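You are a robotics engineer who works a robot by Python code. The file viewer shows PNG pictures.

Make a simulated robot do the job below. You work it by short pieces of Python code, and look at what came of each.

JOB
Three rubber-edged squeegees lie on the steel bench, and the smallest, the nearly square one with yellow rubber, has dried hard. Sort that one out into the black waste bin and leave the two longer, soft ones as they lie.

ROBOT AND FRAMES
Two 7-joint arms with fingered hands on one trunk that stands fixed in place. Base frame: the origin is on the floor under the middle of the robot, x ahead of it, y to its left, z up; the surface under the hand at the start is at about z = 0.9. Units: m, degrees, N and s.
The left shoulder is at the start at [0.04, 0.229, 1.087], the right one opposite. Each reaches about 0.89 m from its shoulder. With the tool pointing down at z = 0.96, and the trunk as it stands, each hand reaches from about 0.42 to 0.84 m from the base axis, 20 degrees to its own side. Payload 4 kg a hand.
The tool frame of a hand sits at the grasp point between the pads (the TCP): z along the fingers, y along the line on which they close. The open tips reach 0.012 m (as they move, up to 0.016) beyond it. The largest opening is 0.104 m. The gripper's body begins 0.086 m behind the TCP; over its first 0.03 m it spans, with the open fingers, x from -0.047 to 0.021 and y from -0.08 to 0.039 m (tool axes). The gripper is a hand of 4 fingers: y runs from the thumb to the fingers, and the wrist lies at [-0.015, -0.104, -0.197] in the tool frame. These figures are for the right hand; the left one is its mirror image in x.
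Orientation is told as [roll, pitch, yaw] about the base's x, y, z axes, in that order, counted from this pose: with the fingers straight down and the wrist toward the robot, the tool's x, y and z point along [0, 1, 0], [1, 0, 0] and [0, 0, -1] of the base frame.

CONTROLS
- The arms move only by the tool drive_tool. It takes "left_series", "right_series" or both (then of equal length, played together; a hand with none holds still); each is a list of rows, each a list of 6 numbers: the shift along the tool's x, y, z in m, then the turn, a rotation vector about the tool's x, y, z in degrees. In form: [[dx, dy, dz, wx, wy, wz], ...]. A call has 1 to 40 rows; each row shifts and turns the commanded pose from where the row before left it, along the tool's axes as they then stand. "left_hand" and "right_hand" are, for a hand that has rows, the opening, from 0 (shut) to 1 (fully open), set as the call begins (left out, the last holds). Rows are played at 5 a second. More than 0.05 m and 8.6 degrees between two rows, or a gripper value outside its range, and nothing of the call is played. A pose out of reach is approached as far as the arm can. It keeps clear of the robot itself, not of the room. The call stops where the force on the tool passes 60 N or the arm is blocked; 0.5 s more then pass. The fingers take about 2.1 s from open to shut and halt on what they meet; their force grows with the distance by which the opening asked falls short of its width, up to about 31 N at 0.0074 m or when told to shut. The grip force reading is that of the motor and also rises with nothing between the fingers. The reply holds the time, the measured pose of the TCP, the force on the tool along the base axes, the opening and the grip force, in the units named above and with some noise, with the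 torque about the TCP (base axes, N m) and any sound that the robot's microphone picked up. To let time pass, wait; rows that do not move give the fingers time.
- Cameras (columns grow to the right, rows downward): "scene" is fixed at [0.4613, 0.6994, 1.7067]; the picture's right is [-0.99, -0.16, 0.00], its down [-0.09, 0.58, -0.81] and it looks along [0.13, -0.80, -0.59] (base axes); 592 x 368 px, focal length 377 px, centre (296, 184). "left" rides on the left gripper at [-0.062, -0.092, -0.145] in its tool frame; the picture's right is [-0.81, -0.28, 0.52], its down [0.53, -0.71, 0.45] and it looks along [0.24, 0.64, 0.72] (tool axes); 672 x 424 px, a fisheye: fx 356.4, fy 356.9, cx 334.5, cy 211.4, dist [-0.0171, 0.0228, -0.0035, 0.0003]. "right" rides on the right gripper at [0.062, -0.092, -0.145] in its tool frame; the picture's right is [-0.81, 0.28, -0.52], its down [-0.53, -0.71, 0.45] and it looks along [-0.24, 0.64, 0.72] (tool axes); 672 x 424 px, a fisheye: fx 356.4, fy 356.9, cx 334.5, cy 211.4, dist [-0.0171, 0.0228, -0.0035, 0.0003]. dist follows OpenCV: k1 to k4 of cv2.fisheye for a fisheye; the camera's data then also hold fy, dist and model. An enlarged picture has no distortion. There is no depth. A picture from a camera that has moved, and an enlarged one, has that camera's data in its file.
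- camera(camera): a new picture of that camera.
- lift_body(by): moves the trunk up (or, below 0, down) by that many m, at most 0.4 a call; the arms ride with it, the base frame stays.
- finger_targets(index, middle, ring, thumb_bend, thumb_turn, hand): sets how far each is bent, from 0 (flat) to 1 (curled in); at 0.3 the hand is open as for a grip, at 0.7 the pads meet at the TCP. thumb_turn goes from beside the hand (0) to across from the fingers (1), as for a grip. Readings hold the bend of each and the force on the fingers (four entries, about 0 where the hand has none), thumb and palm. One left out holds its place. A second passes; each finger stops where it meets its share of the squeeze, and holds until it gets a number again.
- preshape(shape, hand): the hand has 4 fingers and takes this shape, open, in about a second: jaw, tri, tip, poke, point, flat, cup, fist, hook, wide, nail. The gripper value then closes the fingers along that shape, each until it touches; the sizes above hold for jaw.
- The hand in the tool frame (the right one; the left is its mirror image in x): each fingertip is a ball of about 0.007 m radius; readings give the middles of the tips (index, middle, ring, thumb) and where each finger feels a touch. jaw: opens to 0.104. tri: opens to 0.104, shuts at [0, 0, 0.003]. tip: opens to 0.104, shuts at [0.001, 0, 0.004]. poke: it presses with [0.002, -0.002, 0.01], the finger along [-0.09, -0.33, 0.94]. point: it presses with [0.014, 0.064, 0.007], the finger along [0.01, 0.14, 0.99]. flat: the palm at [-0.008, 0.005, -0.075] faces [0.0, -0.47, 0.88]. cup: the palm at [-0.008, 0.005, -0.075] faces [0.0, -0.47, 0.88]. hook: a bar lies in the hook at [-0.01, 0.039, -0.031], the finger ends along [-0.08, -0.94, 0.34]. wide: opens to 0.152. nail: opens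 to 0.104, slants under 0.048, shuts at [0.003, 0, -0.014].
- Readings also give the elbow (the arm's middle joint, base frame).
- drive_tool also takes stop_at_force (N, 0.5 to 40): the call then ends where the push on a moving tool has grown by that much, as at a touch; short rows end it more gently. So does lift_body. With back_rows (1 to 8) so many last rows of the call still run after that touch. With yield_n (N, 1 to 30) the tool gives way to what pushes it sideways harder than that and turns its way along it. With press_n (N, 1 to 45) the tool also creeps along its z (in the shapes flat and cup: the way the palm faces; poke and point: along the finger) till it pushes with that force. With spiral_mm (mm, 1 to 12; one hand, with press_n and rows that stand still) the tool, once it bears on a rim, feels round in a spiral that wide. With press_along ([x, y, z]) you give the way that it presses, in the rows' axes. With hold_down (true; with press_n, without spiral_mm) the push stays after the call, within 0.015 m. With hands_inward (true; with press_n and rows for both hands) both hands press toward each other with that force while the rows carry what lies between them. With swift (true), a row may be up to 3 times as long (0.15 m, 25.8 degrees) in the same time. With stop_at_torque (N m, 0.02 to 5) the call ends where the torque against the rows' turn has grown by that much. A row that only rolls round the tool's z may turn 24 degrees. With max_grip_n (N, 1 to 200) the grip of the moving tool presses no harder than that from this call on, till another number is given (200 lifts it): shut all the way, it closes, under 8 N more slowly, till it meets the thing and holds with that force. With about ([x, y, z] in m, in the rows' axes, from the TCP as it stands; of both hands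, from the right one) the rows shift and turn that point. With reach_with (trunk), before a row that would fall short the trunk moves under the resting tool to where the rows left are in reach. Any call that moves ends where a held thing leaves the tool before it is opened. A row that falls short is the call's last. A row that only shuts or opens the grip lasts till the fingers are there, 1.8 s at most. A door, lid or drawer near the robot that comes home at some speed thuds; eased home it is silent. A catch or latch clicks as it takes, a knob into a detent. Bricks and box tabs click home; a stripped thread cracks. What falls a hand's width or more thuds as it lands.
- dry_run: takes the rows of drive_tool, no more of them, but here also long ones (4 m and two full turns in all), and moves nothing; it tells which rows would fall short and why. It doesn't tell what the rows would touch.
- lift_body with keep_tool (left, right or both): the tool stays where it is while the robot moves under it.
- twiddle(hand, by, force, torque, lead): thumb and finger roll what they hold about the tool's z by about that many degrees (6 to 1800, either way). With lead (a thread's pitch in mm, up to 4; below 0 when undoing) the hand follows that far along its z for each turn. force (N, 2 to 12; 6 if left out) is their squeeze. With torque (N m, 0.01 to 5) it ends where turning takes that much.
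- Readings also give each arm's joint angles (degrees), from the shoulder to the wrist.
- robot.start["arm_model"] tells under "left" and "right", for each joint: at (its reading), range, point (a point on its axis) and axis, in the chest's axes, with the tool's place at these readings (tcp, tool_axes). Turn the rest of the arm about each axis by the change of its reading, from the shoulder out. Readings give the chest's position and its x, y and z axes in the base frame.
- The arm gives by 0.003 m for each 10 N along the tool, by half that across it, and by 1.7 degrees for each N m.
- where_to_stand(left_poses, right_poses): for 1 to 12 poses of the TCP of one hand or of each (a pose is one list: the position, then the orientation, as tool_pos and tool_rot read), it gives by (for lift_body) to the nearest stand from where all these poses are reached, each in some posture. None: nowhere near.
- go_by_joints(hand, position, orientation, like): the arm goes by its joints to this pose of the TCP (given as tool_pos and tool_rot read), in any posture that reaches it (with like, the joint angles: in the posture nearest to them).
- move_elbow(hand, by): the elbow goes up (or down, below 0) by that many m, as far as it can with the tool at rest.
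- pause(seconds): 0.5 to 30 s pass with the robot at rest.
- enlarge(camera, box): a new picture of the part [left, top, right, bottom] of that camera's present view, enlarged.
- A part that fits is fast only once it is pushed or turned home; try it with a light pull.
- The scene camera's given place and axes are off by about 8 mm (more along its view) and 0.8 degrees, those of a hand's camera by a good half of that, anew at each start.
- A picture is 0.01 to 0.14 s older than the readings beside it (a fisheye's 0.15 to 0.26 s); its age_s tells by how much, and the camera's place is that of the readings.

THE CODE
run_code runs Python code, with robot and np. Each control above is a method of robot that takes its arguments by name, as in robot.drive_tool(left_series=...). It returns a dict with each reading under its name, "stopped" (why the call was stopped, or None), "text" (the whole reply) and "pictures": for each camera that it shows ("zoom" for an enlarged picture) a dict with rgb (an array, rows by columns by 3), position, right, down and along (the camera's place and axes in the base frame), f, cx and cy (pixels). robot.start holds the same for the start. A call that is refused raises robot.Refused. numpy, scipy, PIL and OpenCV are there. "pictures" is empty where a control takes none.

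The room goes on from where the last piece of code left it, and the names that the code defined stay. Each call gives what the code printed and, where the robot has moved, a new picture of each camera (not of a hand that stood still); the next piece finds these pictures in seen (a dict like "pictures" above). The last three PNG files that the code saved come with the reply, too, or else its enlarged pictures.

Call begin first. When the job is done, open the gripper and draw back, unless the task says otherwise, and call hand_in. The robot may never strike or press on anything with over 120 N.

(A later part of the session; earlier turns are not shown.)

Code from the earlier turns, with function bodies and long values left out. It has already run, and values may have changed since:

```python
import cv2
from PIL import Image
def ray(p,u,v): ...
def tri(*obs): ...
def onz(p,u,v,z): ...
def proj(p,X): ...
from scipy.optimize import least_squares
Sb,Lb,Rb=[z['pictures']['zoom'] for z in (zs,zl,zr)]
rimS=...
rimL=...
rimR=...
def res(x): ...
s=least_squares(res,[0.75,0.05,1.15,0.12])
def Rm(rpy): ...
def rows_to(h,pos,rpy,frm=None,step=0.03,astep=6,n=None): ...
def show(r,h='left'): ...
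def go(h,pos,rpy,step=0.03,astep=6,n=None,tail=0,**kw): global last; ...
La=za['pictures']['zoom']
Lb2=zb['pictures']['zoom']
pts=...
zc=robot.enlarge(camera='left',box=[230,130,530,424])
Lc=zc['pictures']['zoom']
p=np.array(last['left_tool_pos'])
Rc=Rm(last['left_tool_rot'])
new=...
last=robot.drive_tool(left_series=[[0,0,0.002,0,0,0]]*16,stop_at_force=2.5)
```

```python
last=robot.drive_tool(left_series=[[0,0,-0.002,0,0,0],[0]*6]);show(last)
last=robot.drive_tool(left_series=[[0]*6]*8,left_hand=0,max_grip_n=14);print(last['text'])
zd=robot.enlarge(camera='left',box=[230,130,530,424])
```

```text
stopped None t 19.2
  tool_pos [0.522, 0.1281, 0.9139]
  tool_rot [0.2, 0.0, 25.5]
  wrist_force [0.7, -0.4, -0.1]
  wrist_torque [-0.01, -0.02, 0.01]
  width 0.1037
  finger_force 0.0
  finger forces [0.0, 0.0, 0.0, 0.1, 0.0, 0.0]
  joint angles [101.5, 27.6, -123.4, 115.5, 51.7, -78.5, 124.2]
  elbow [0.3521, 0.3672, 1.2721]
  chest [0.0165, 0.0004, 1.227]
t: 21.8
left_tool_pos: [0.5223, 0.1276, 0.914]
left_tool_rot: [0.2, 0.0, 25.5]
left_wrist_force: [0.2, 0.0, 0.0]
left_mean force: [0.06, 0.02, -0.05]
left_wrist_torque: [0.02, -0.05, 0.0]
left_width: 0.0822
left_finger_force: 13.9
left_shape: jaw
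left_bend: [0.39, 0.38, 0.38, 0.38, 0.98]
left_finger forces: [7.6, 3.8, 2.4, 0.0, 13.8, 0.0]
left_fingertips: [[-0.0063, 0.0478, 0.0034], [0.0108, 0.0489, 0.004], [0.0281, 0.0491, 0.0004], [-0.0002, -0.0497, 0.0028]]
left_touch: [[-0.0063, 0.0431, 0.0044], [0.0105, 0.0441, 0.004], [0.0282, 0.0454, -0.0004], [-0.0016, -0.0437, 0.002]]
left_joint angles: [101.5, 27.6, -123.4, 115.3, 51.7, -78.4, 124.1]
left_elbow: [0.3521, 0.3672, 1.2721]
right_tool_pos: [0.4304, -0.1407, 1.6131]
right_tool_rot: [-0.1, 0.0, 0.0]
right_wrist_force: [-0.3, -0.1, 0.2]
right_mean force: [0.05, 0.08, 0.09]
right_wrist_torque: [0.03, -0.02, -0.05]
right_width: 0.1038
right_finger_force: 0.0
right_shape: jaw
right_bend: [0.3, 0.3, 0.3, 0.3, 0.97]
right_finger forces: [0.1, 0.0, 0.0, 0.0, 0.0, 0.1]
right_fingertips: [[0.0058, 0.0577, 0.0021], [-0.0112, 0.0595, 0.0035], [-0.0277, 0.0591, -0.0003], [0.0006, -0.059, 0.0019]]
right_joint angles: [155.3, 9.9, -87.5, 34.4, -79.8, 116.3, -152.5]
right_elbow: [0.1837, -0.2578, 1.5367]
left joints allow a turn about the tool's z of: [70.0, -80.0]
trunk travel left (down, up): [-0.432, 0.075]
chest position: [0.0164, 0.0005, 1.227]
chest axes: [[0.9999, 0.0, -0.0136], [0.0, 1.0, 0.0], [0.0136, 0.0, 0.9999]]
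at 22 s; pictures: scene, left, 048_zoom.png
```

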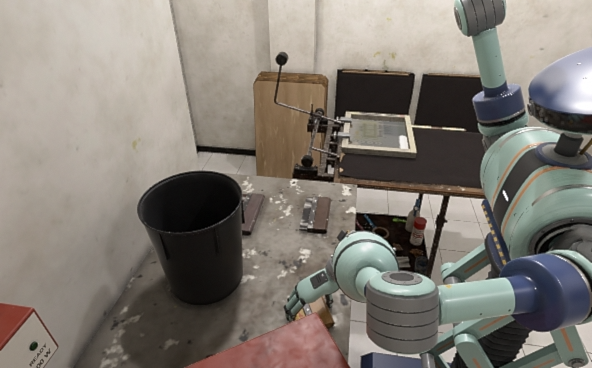

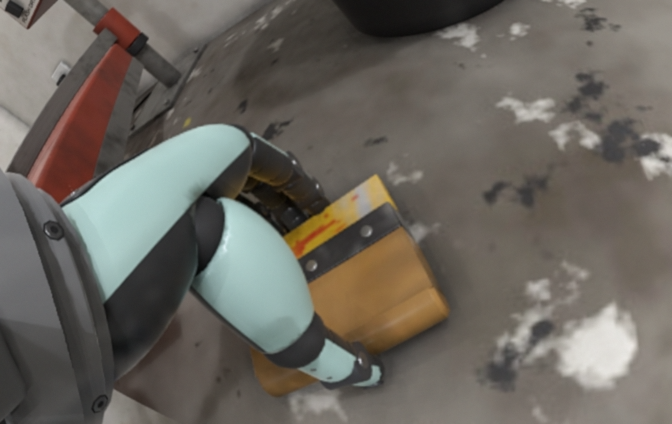

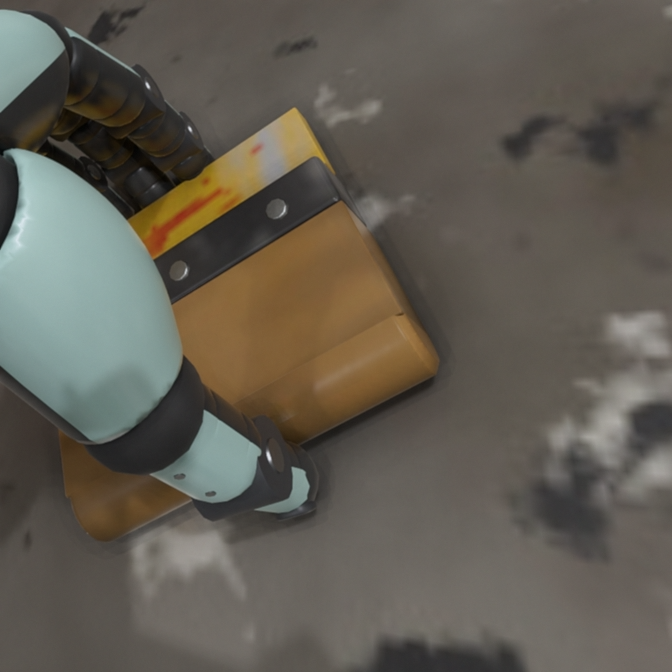

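```python
last=robot.drive_tool(left_series=[[0,0,-0.005,0,0,0]]*6+[[0]*6]*4);show(last)
print(last['left_mean force'],last.get('left_touch'))
zd=robot.enlarge(camera='left',box=[230,130,530,424])
```

```text
stopped None t 23.9
  tool_pos [0.5227, 0.1285, 0.9436]
  tool_rot [0.2, 0.0, 25.5]
  wrist_force [1.1, 0.4, -1.0]
  wrist_torque [-0.01, 0.01, 0.0]
  width 0.0818
  finger_force 14.0
  finger forces [7.8, 3.9, 1.6, 0.0, 13.2, 0.0]
  joint angles [104.4, 28.9, -121.1, 117.0, 55.1, -80.0, 121.9]
  elbow [0.3479, 0.3719, 1.2893]
  chest [0.0164, 0.0005, 1.227]
[0.18, 0.14, -1.17] [[-0.0058, 0.0437, 0.0031], [0.0119, 0.0433, 0.004], [0.0274, 0.0431, 0.0006], [-0.0007, -0.0453, 0.0016]]
at 24 s; pictures: scene, left, 051_zoom.png
```

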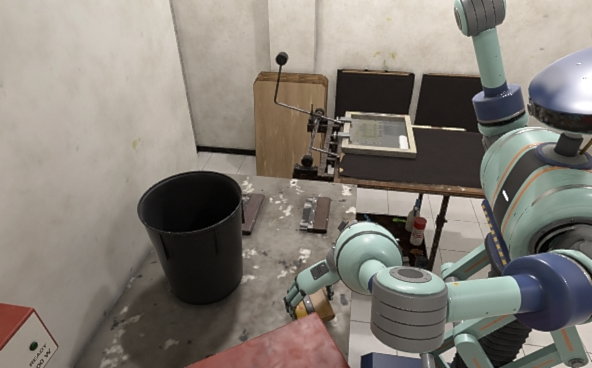

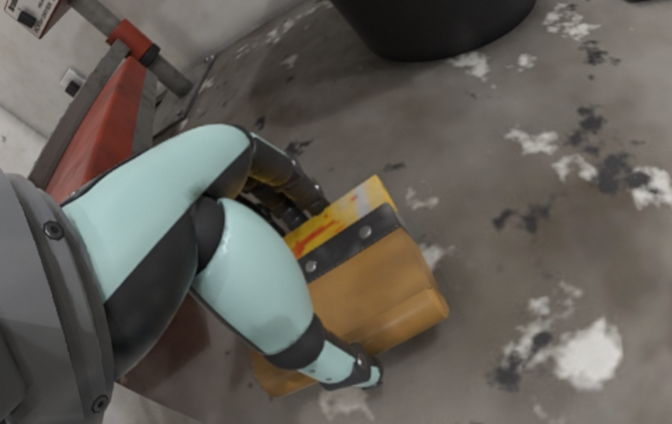

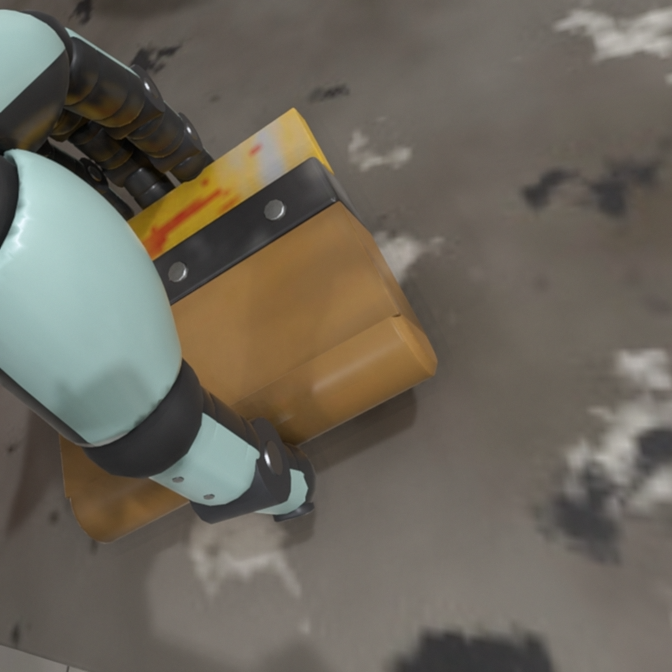

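```python
r=go('left',[0.53,0.11,1.10],[0,0,25.5],step=0.015)
r=go('left',[0.56,0.11,1.27],[0,-5,0],step=0.015,astep=3,tail=2)
print(last.get('left_touch'))
```

```text
stopped None t 26.5
  tool_pos [0.5285, 0.1096, 1.1016]
  tool_rot [0.2, -0.1, 25.5]
  wrist_force [-0.2, 0.0, -0.9]
  wrist_torque [0.0, -0.01, -0.03]
  width 0.0823
  finger_force 13.3
  finger forces [7.6, 3.8, 1.9, 0.0, 13.2, 0.0]
  joint angles [120.0, 29.3, -110.8, 114.8, 75.3, -86.2, 109.6]
  elbow [0.3139, 0.3728, 1.3743]
  chest [0.0161, 0.0004, 1.2271]
stopped None t 30.4
  tool_pos [0.559, 0.1101, 1.2682]
  tool_rot [-0.2, -5.3, 0.5]
  wrist_force [0.9, -0.4, -0.9]
  wrist_torque [0.01, 0.03, -0.01]
  width 0.0806
  finger_force 13.6
  finger forces [7.8, 3.9, 1.9, 0.0, 13.9, 0.0]
  joint angles [129.3, 35.3, -99.6, 103.8, 84.0, -79.5, 69.7]
  elbow [0.2714, 0.4028, 1.4092]
  chest [0.0165, 0.0004, 1.2268]
[[-0.007, 0.0435, 0.0042], [0.0107, 0.0435, 0.0043], [0.0269, 0.0442, 0.0005], [-0.0003, -0.044, 0.0026]]
at 30 s; pictures: scene, left
```

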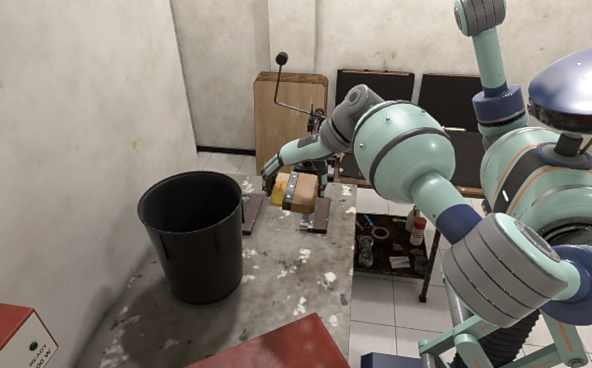

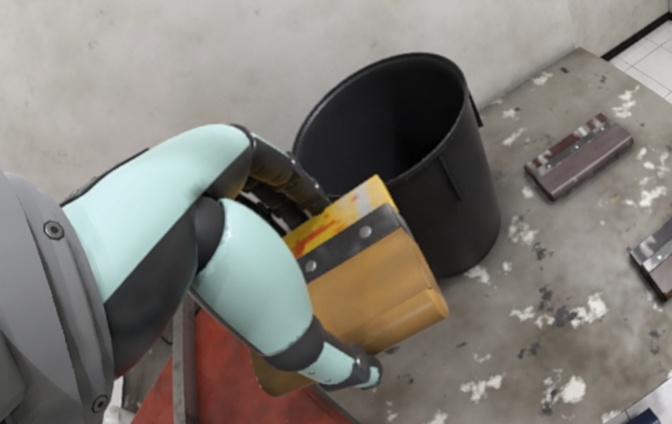

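```python
ze=robot.enlarge(camera='left',box=[280,30,500,250]);Le=ze['pictures']['zoom']
for pitch in (-10,-15,-20):
  for x in (0.79,0.80,0.81):
    rows=rows_to('left',[x,0.065,1.23],[0,pitch,-12],n=10)
    rows+=rows_to('left',[x,0.065,1.10],[0,pitch,-12],frm=(np.array([x,0.065,1.23]),Rm([0,pitch,-12])),n=6)
    print(pitch,x,robot.dry_run(left_series=rows)['text'][:330].replace('\n',' | '))
def circ(c,r,z): 
    a=np.linspace(0,2*np.pi,48,endpoint=False);return np.c_[c[0]+r*np.cos(a),c[1]+r*np.sin(a),np.full(48,z)]
im=Le['rgb'].copy()
for X in circ(s.x[:2],s.x[3],s.x[2]):
    cv2.circle(im,tuple(int(v) for v in proj(Le,X)),2,(0,255,0),-1)
Image.fromarray(im).save('rim.png')
```

```text
-10 0.79 every row is in reach | left fingertips at the last pose, as now bent (base frame): [[0.835, 0.048, 1.105], [0.84, 0.064, 1.106], [0.842, 0.08, 1.11], [0.743, 0.074, 1.09]]
-10 0.8 every row is in reach | left fingertips at the last pose, as now bent (base frame): [[0.845, 0.048, 1.106], [0.85, 0.064, 1.106], [0.852, 0.08, 1.11], [0.753, 0.074, 1.09]]
-10 0.81 left hand would fall short: row 10 (row 10: the arm is stretched; short by 0.011 m and 1.0 degrees; another posture of the arm reaches the last pose; with reach_with the robot looks for a place from which the rows are in reach) | left fingertips at the last pose, as now bent (base frame): [[0.855, 0.048, 1.105], [0.86, 0.064, 1.10
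-15 0.79 every row is in reach | left fingertips at the last pose, as now bent (base frame): [[0.835, 0.048, 1.109], [0.839, 0.065, 1.11], [0.842, 0.081, 1.114], [0.744, 0.074, 1.085]]
-15 0.8 every row is in reach | left fingertips at the last pose, as now bent (base frame): [[0.845, 0.048, 1.109], [0.849, 0.065, 1.109], [0.852, 0.081, 1.113], [0.754, 0.074, 1.085]]
-15 0.81 every row is in reach | left fingertips at the last pose, as now bent (base frame): [[0.855, 0.048, 1.109], [0.859, 0.065, 1.109], [0.862, 0.081, 1.113], [0.764, 0.074, 1.085]]
-20 0.79 every row is in reach | left fingertips at the last pose, as now bent (base frame): [[0.834, 0.048, 1.113], [0.838, 0.065, 1.113], [0.84, 0.081, 1.117], [0.746, 0.074, 1.081]]
-20 0.8 every row is in reach | left fingertips at the last pose, as now bent (base frame): [[0.844, 0.048, 1.113], [0.848, 0.065, 1.113], [0.85, 0.081, 1.117], [0.756, 0.074, 1.081]]
-20 0.81 every row is in reach | left fingertips at the last pose, as now bent (base frame): [[0.854, 0.048, 1.113], [0.859, 0.065, 1.114], [0.861, 0.081, 1.117], [0.766, 0.074, 1.081]]
at 30 s; pictures: scene, rim.png
```

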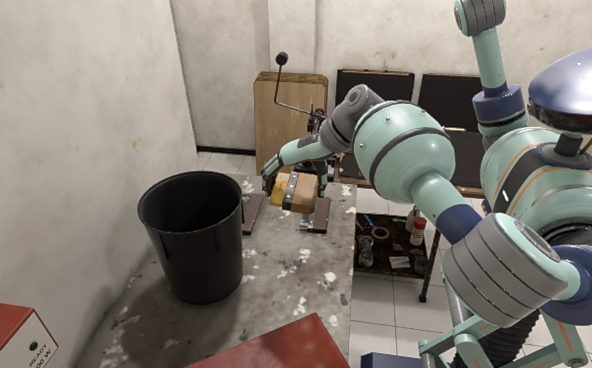

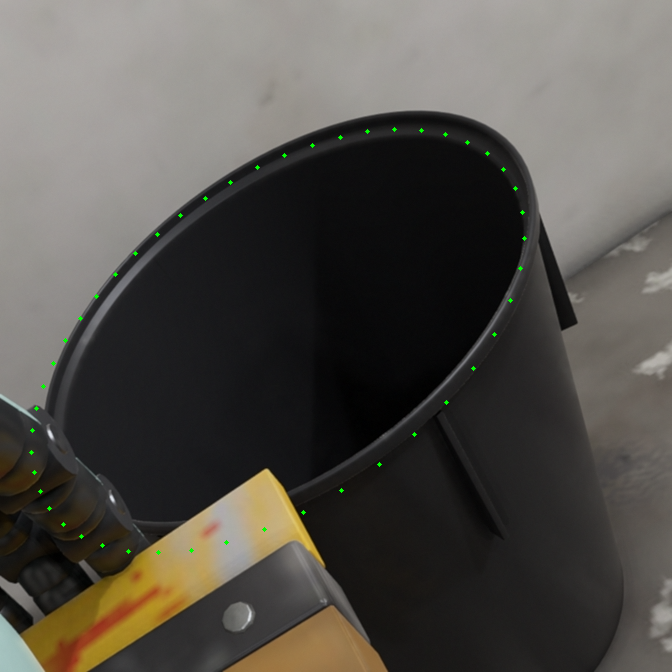

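```python
rimE=[(46,400),(70,335),(130,255),(220,180),(320,128),(410,111),(480,122),(525,165),(540,225),(525,290),(480,365),(420,428),(350,475),(295,502),(160,533)]
def fit(sets):
    def res(x):
        r=[]
        for p,pts_ in sets:
            for u,v in pts_:
                X=onz(p,u,v,x[2]);r.append(np.hypot(X[0]-x[0],X[1]-x[1])-x[3])
        return r
    s=least_squares(res,[0.8,0.05,1.16,0.12]);print(s.x,np.std(s.fun));return s.x
fit([(Le,rimE),(Lb,rimL)]);fit([(Le,rimE),(Sb,rimS)]);fit([(Le,rimE),(Rb,rimR)]);bn=fit([(Le,rimE),(Sb,rimS),(Lb,rimL),(Rb,rimR)])
r=go('left',[0.797,0.056,1.235],[0,-12,-12],step=0.015,astep=3,tail=2)
zf=robot.enlarge(camera='scene',box=[110,100,330,260])
zg=robot.enlarge(camera='right',box=[100,60,290,250])
```

```text
[0.8061 0.0544 1.172  0.1185] 0.001661750448403421
[0.815  0.058  1.1633 0.1217] 0.005868848535309049
[0.8026 0.0572 1.1757 0.1186] 0.0034555101709197915
[0.8125 0.0594 1.1659 0.1211] 0.005126252012168657
stopped None t 34.5
  tool_pos [0.7947, 0.0567, 1.236]
  tool_rot [0.0, -11.4, -12.4]
  wrist_force [0.7, -0.4, -1.1]
  wrist_torque [0.02, -0.02, 0.01]
  width 0.0817
  finger_force 13.9
  finger forces [7.5, 3.6, 1.9, 0.0, 13.4, 0.1]
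  joint angles [109.3, 6.6, -95.1, 38.1, 86.3, -57.2, 23.1]
  elbow [0.3678, 0.2401, 1.3381]
  chest [0.0163, 0.0009, 1.2275]
at 35 s; pictures: scene, left, 068_zoom.png, 069_zoom.png
```

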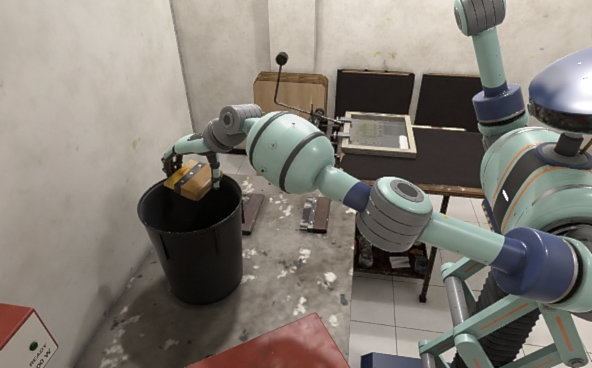

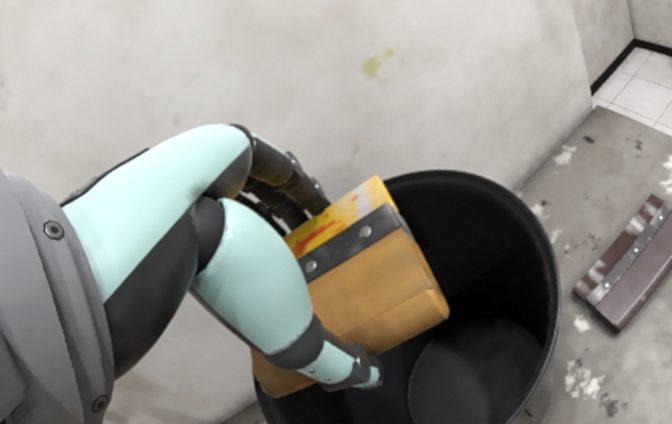

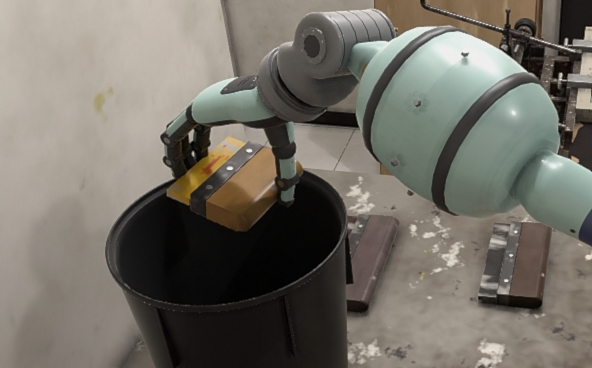

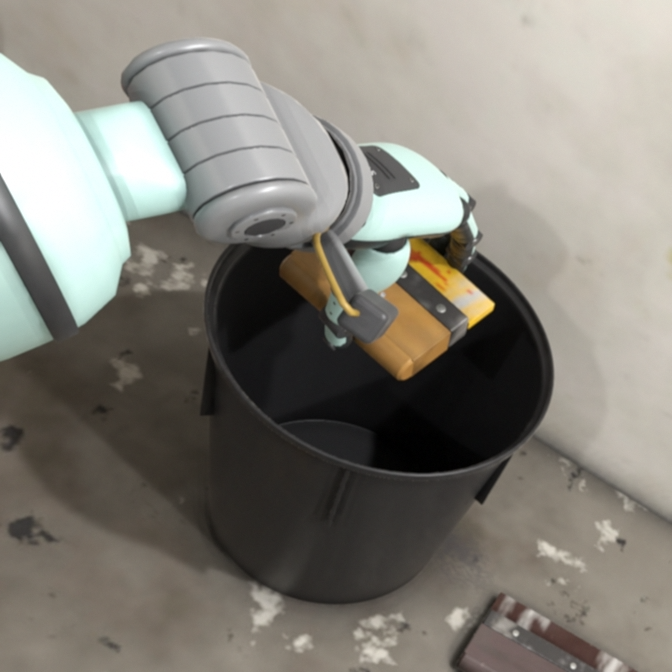

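```python
r=go('left',[0.805,0.055,1.135],[0,-12,-12],step=0.01,tail=2,stop_at_force=3)
print(r['text'][-300:])
zf=robot.enlarge(camera='scene',box=[110,100,330,260])
zg=robot.enlarge(camera='right',box=[100,60,290,250])
```

```text
stopped None t 39.1
  tool_pos [0.8071, 0.0522, 1.1351]
  tool_rot [-0.1, -12.2, -12.0]
  wrist_force [0.3, -0.7, -1.9]
  wrist_torque [0.0, 0.01, 0.0]
  width 0.0819
  finger_force 13.8
  finger forces [7.6, 3.6, 2.0, 0.0, 13.5, 0.0]
  joint angles [102.3, 9.4, -100.8, 45.7, 80.3, -47.5, 32.7]
  elbow [0.3785, 0.2584, 1.2937]
  chest [0.0167, 0.0005, 1.2274]
 -87.7, 34.8, -79.6, 116.2, -152.3]
right_elbow: [0.1817, -0.2612, 1.5435]
left joints allow a turn about the tool's z of: [20.0, -30.0]
trunk travel left (down, up): [-0.432, 0.075]
chest position: [0.0167, 0.0005, 1.2274]
chest axes: [[0.9999, 0.0, -0.0139], [0.0, 1.0, 0.0], [0.0139, 0.0, 0.9999]]
at 39 s; pictures: scene, left, 072_zoom.png, 073_zoom.png
```

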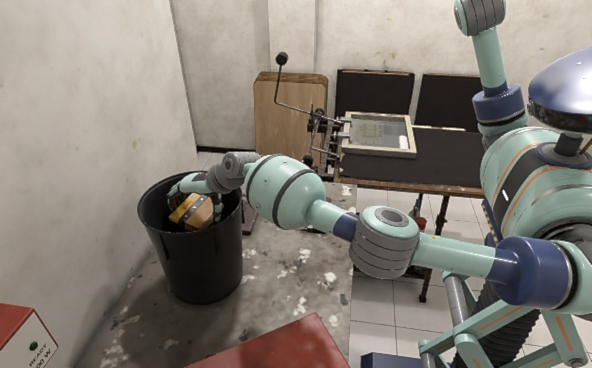

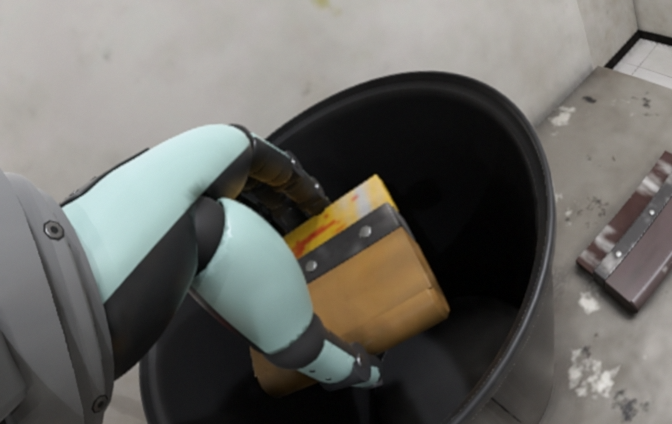

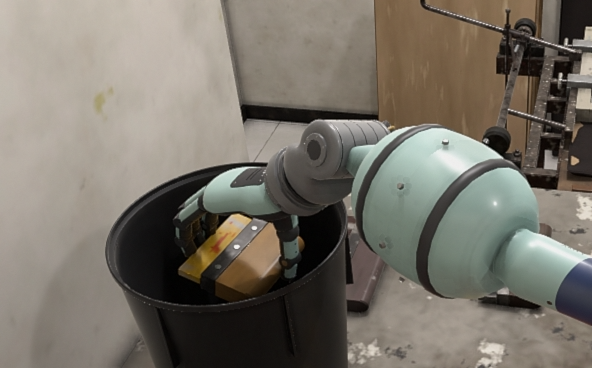

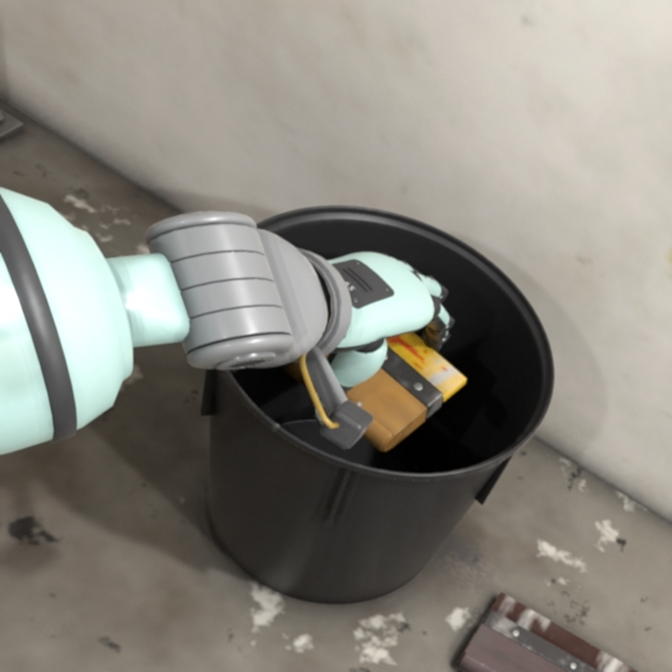

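```python
rows=rows_to('left',[0.805,0.055,1.125],[0,-4,-12],n=5)
rows+=rows_to('left',[0.805,0.055,1.09],[0,-4,-12],frm=(np.array([0.805,0.055,1.125]),Rm([0,-4,-12])),n=7)
t=robot.dry_run(left_series=rows)['text'];print(t)
if t.startswith('every row'):
    last=robot.drive_tool(left_series=rows+[[0]*6]*3,stop_at_force=2.5);show(last);print(last.get('left_mean force'))
zf=robot.enlarge(camera='scene',box=[110,100,330,260])
zg=robot.enlarge(camera='right',box=[100,60,290,250])
```

```text
every row is in reach
left fingertips at the last pose, as now bent (base frame): [[0.852, 0.04, 1.09], [0.857, 0.056, 1.09], [0.86, 0.072, 1.094], [0.758, 0.066, 1.083]]
stopped None t 42.3
  tool_pos [0.8065, 0.0541, 1.0916]
  tool_rot [-0.1, -5.7, -11.7]
  wrist_force [0.1, 0.2, -0.9]
  wrist_torque [0.0, 0.01, -0.01]
  width 0.082
  finger_force 14.1
  finger forces [7.6, 3.7, 2.0, 0.0, 13.2, 0.0]
  joint angles [97.5, 4.2, -97.5, 34.3, 84.1, -51.5, 23.4]
  elbow [0.3846, 0.2258, 1.2681]
  chest [0.0166, 0.0004, 1.2274]
[0.13, -0.07, -1.36]
at 42 s; pictures: scene, left, 077_zoom.png, 078_zoom.png
```

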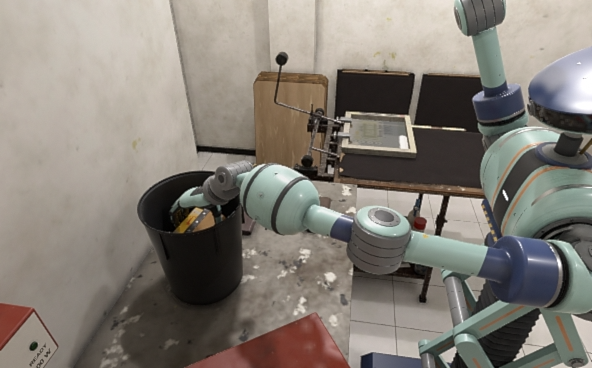

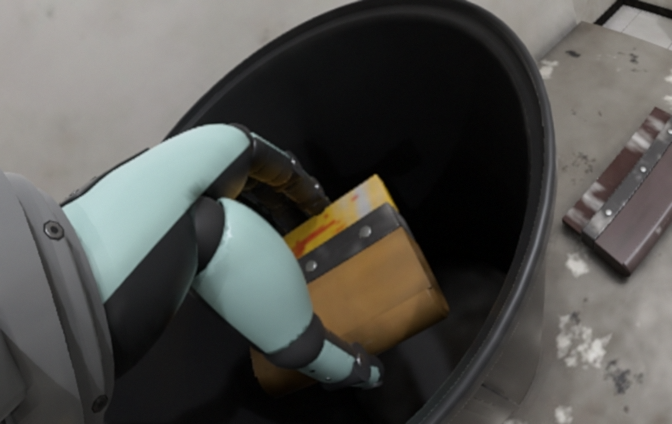

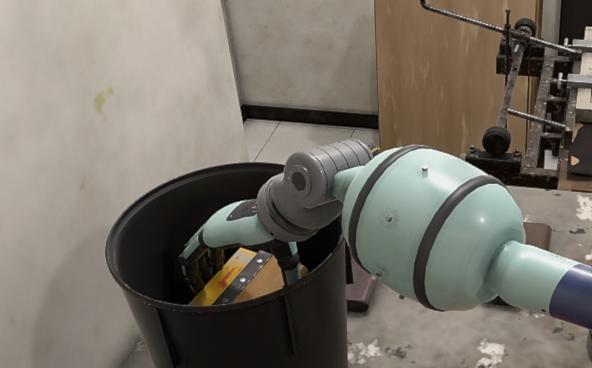

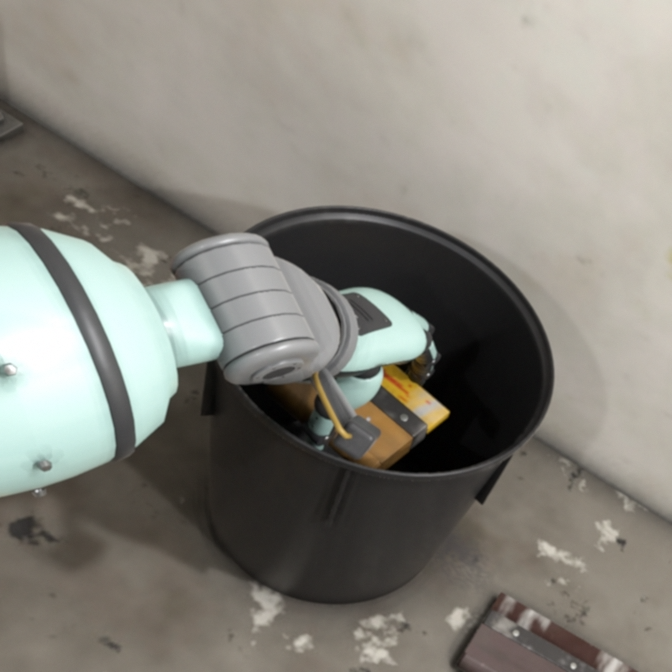

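```python
last=robot.drive_tool(left_series=[[0]*6]*8,left_hand=1.0);print(last['text'])
```

```text
t: 45.3
left_tool_pos: [0.8069, 0.0546, 1.0918]
left_tool_rot: [-0.1, -5.7, -11.7]
left_wrist_force: [-0.4, 0.1, -0.6]
left_mean force: [0.0, -0.01, -0.46]
left_wrist_torque: [-0.04, -0.04, -0.02]
left_width: 0.1018
left_finger_force: 0.0
left_shape: jaw
left_bend: [0.3, 0.3, 0.3, 0.3, 0.97]
left_finger forces: [0.1, 0.1, 0.0, 0.1, 0.0, 0.0]
left_fingertips: [[-0.0059, 0.0589, 0.0031], [0.0104, 0.0586, 0.0042], [0.0284, 0.0604, -0.0001], [-0.0004, -0.0599, 0.0023]]
left_joint angles: [97.5, 4.1, -97.4, 34.0, 84.2, -51.5, 23.1]
left_elbow: [0.3827, 0.2217, 1.2666]
right_tool_pos: [0.4309, -0.1414, 1.6127]
right_tool_rot: [-0.1, 0.0, 0.0]
right_wrist_force: [-0.3, -0.1, 0.0]
right_mean force: [-0.01, 0.08, -0.09]
right_wrist_torque: [-0.03, 0.0, -0.01]
right_width: 0.1038
right_finger_force: 0.0
right_shape: jaw
right_bend: [0.3, 0.3, 0.3, 0.3, 0.97]
right_finger forces: [0.0, 0.0, 0.1, 0.1, 0.0, 0.1]
right_fingertips: [[0.0058, 0.0577, 0.0021], [-0.0112, 0.0595, 0.0035], [-0.0277, 0.0591, -0.0003], [0.0006, -0.059, 0.0019]]
right_joint angles: [155.4, 10.1, -87.7, 34.8, -79.6, 116.2, -152.3]
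right_elbow: [0.1817, -0.2612, 1.5435]
left joints allow a turn about the tool's z of: [0.0, -20.0]
trunk travel left (down, up): [-0.432, 0.075]
chest position: [0.0165, 0.0005, 1.2274]
chest axes: [[0.9999, 0.0, -0.0137], [0.0, 1.0, 0.0], [0.0137, 0.0, 0.9999]]
heard: thud
at 45 s; pictures: scene, left
```

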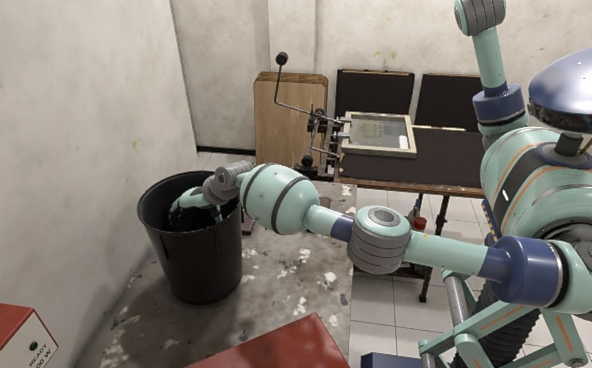

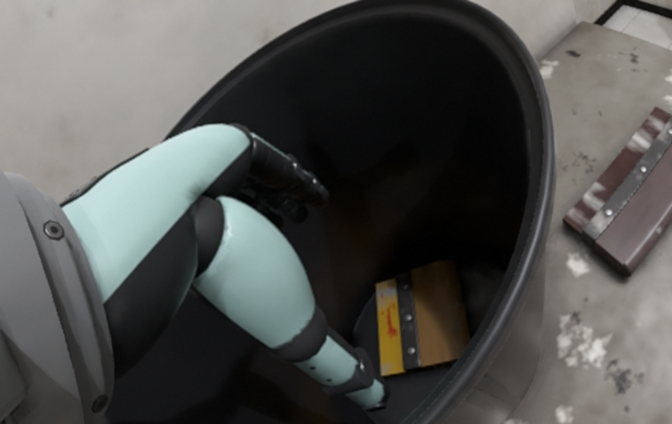

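```python
r=go('left',[0.803,0.055,1.14],[0,-12,-12],step=0.01,stop_at_force=4)
if r['stopped'] is None:
    r=go('left',[0.795,0.056,1.26],[0,-13,-12],step=0.015,tail=2,stop_at_force=4)
zh=robot.enlarge(camera='left',box=[380,270,570,424])
```

```text
stopped None t 47.9
  tool_pos [0.7997, 0.0535, 1.1393]
  tool_rot [-0.1, -12.1, -12.2]
  wrist_force [-0.7, -0.7, -0.7]
  wrist_torque [0.0, 0.0, 0.01]
  width 0.1018
  finger_force 0.2
  finger forces [0.0, 0.0, 0.0, 0.1, 0.0, 0.0]
  joint angles [104.1, 10.6, -103.7, 48.7, 81.8, -47.0, 34.5]
  elbow [0.3739, 0.2625, 1.3054]
  chest [0.0164, -0.0, 1.2274]
stopped None t 53.4
  tool_pos [0.7968, 0.0582, 1.2604]
  tool_rot [0.3, -12.8, -12.1]
  wrist_force [-0.5, -0.2, -0.2]
  wrist_torque [0.02, 0.03, 0.02]
  width 0.1018
  finger_force 0.1
  finger forces [0.0, 0.0, 0.1, 0.0, 0.0, 0.0]
  joint angles [110.9, 5.2, -94.5, 34.7, 87.0, -57.8, 21.0]
  elbow [0.3628, 0.2311, 1.3473]
  chest [0.0165, 0.0006, 1.2274]
at 53 s; pictures: scene, left, 084_zoom.png
```

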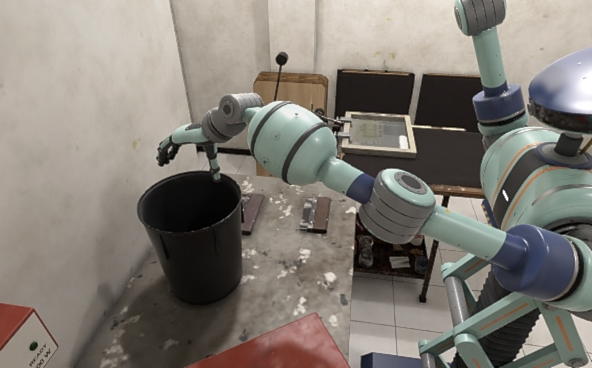

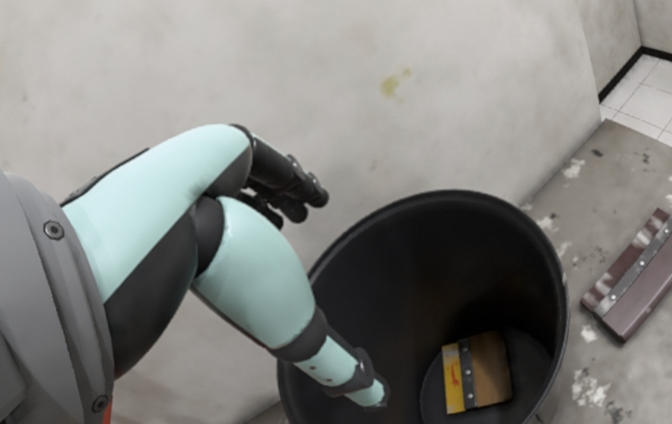

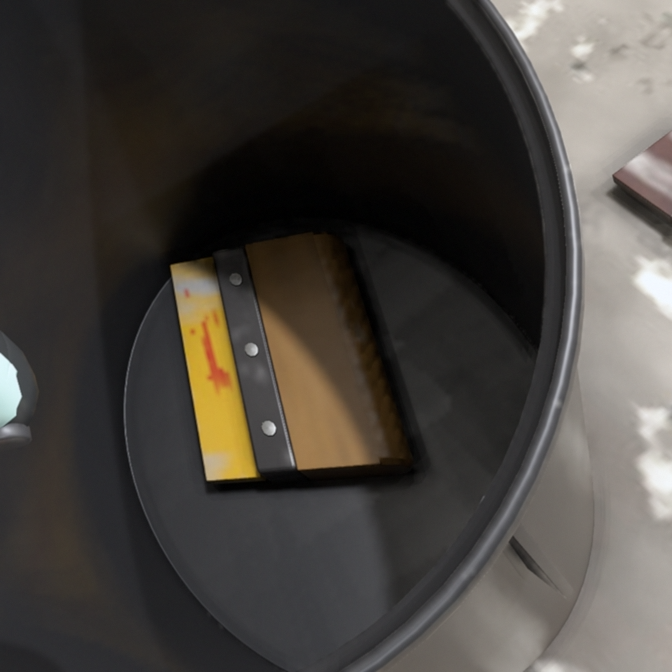

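```python
r=go('left',[0.53,0.20,1.42],[0,-5,0],step=0.025,tail=2)
zn=robot.enlarge(camera='scene',box=[120,160,360,310])['pictures']['zoom']
Image.fromarray(np.vstack([Sb['rgb'],zn['rgb']])).save('cmp.png')
```

```text
stopped None t 57.0
  tool_pos [0.5268, 0.199, 1.4173]
  tool_rot [-0.5, -5.5, 0.4]
  wrist_force [0.7, 0.4, -1.0]
  wrist_torque [-0.03, -0.01, 0.0]
  width 0.1018
  finger_force 0.0
  finger forces [0.0, 0.0, 0.1, 0.0, 0.0, 0.0]
  joint angles [141.4, 40.6, -94.7, 89.0, 96.2, -90.6, 48.7]
  elbow [0.2182, 0.4283, 1.4401]
  chest [0.0174, 0.0004, 1.2257]
at 57 s; pictures: scene, left, cmp.png
```

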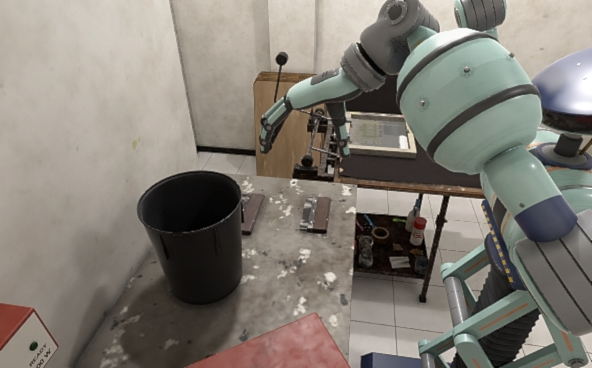

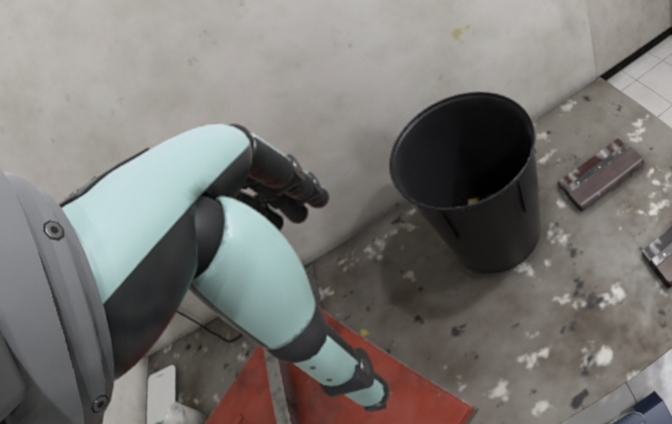

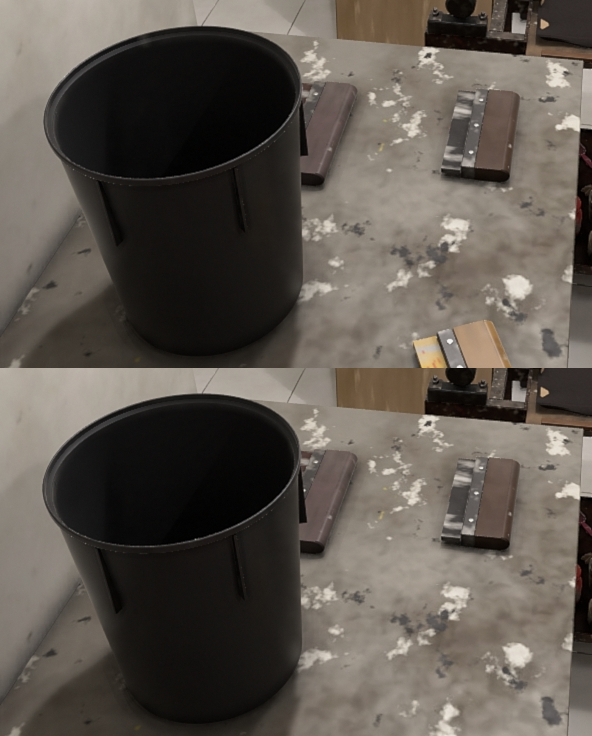

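Request:
hand_in()

```text
Handed in.
```

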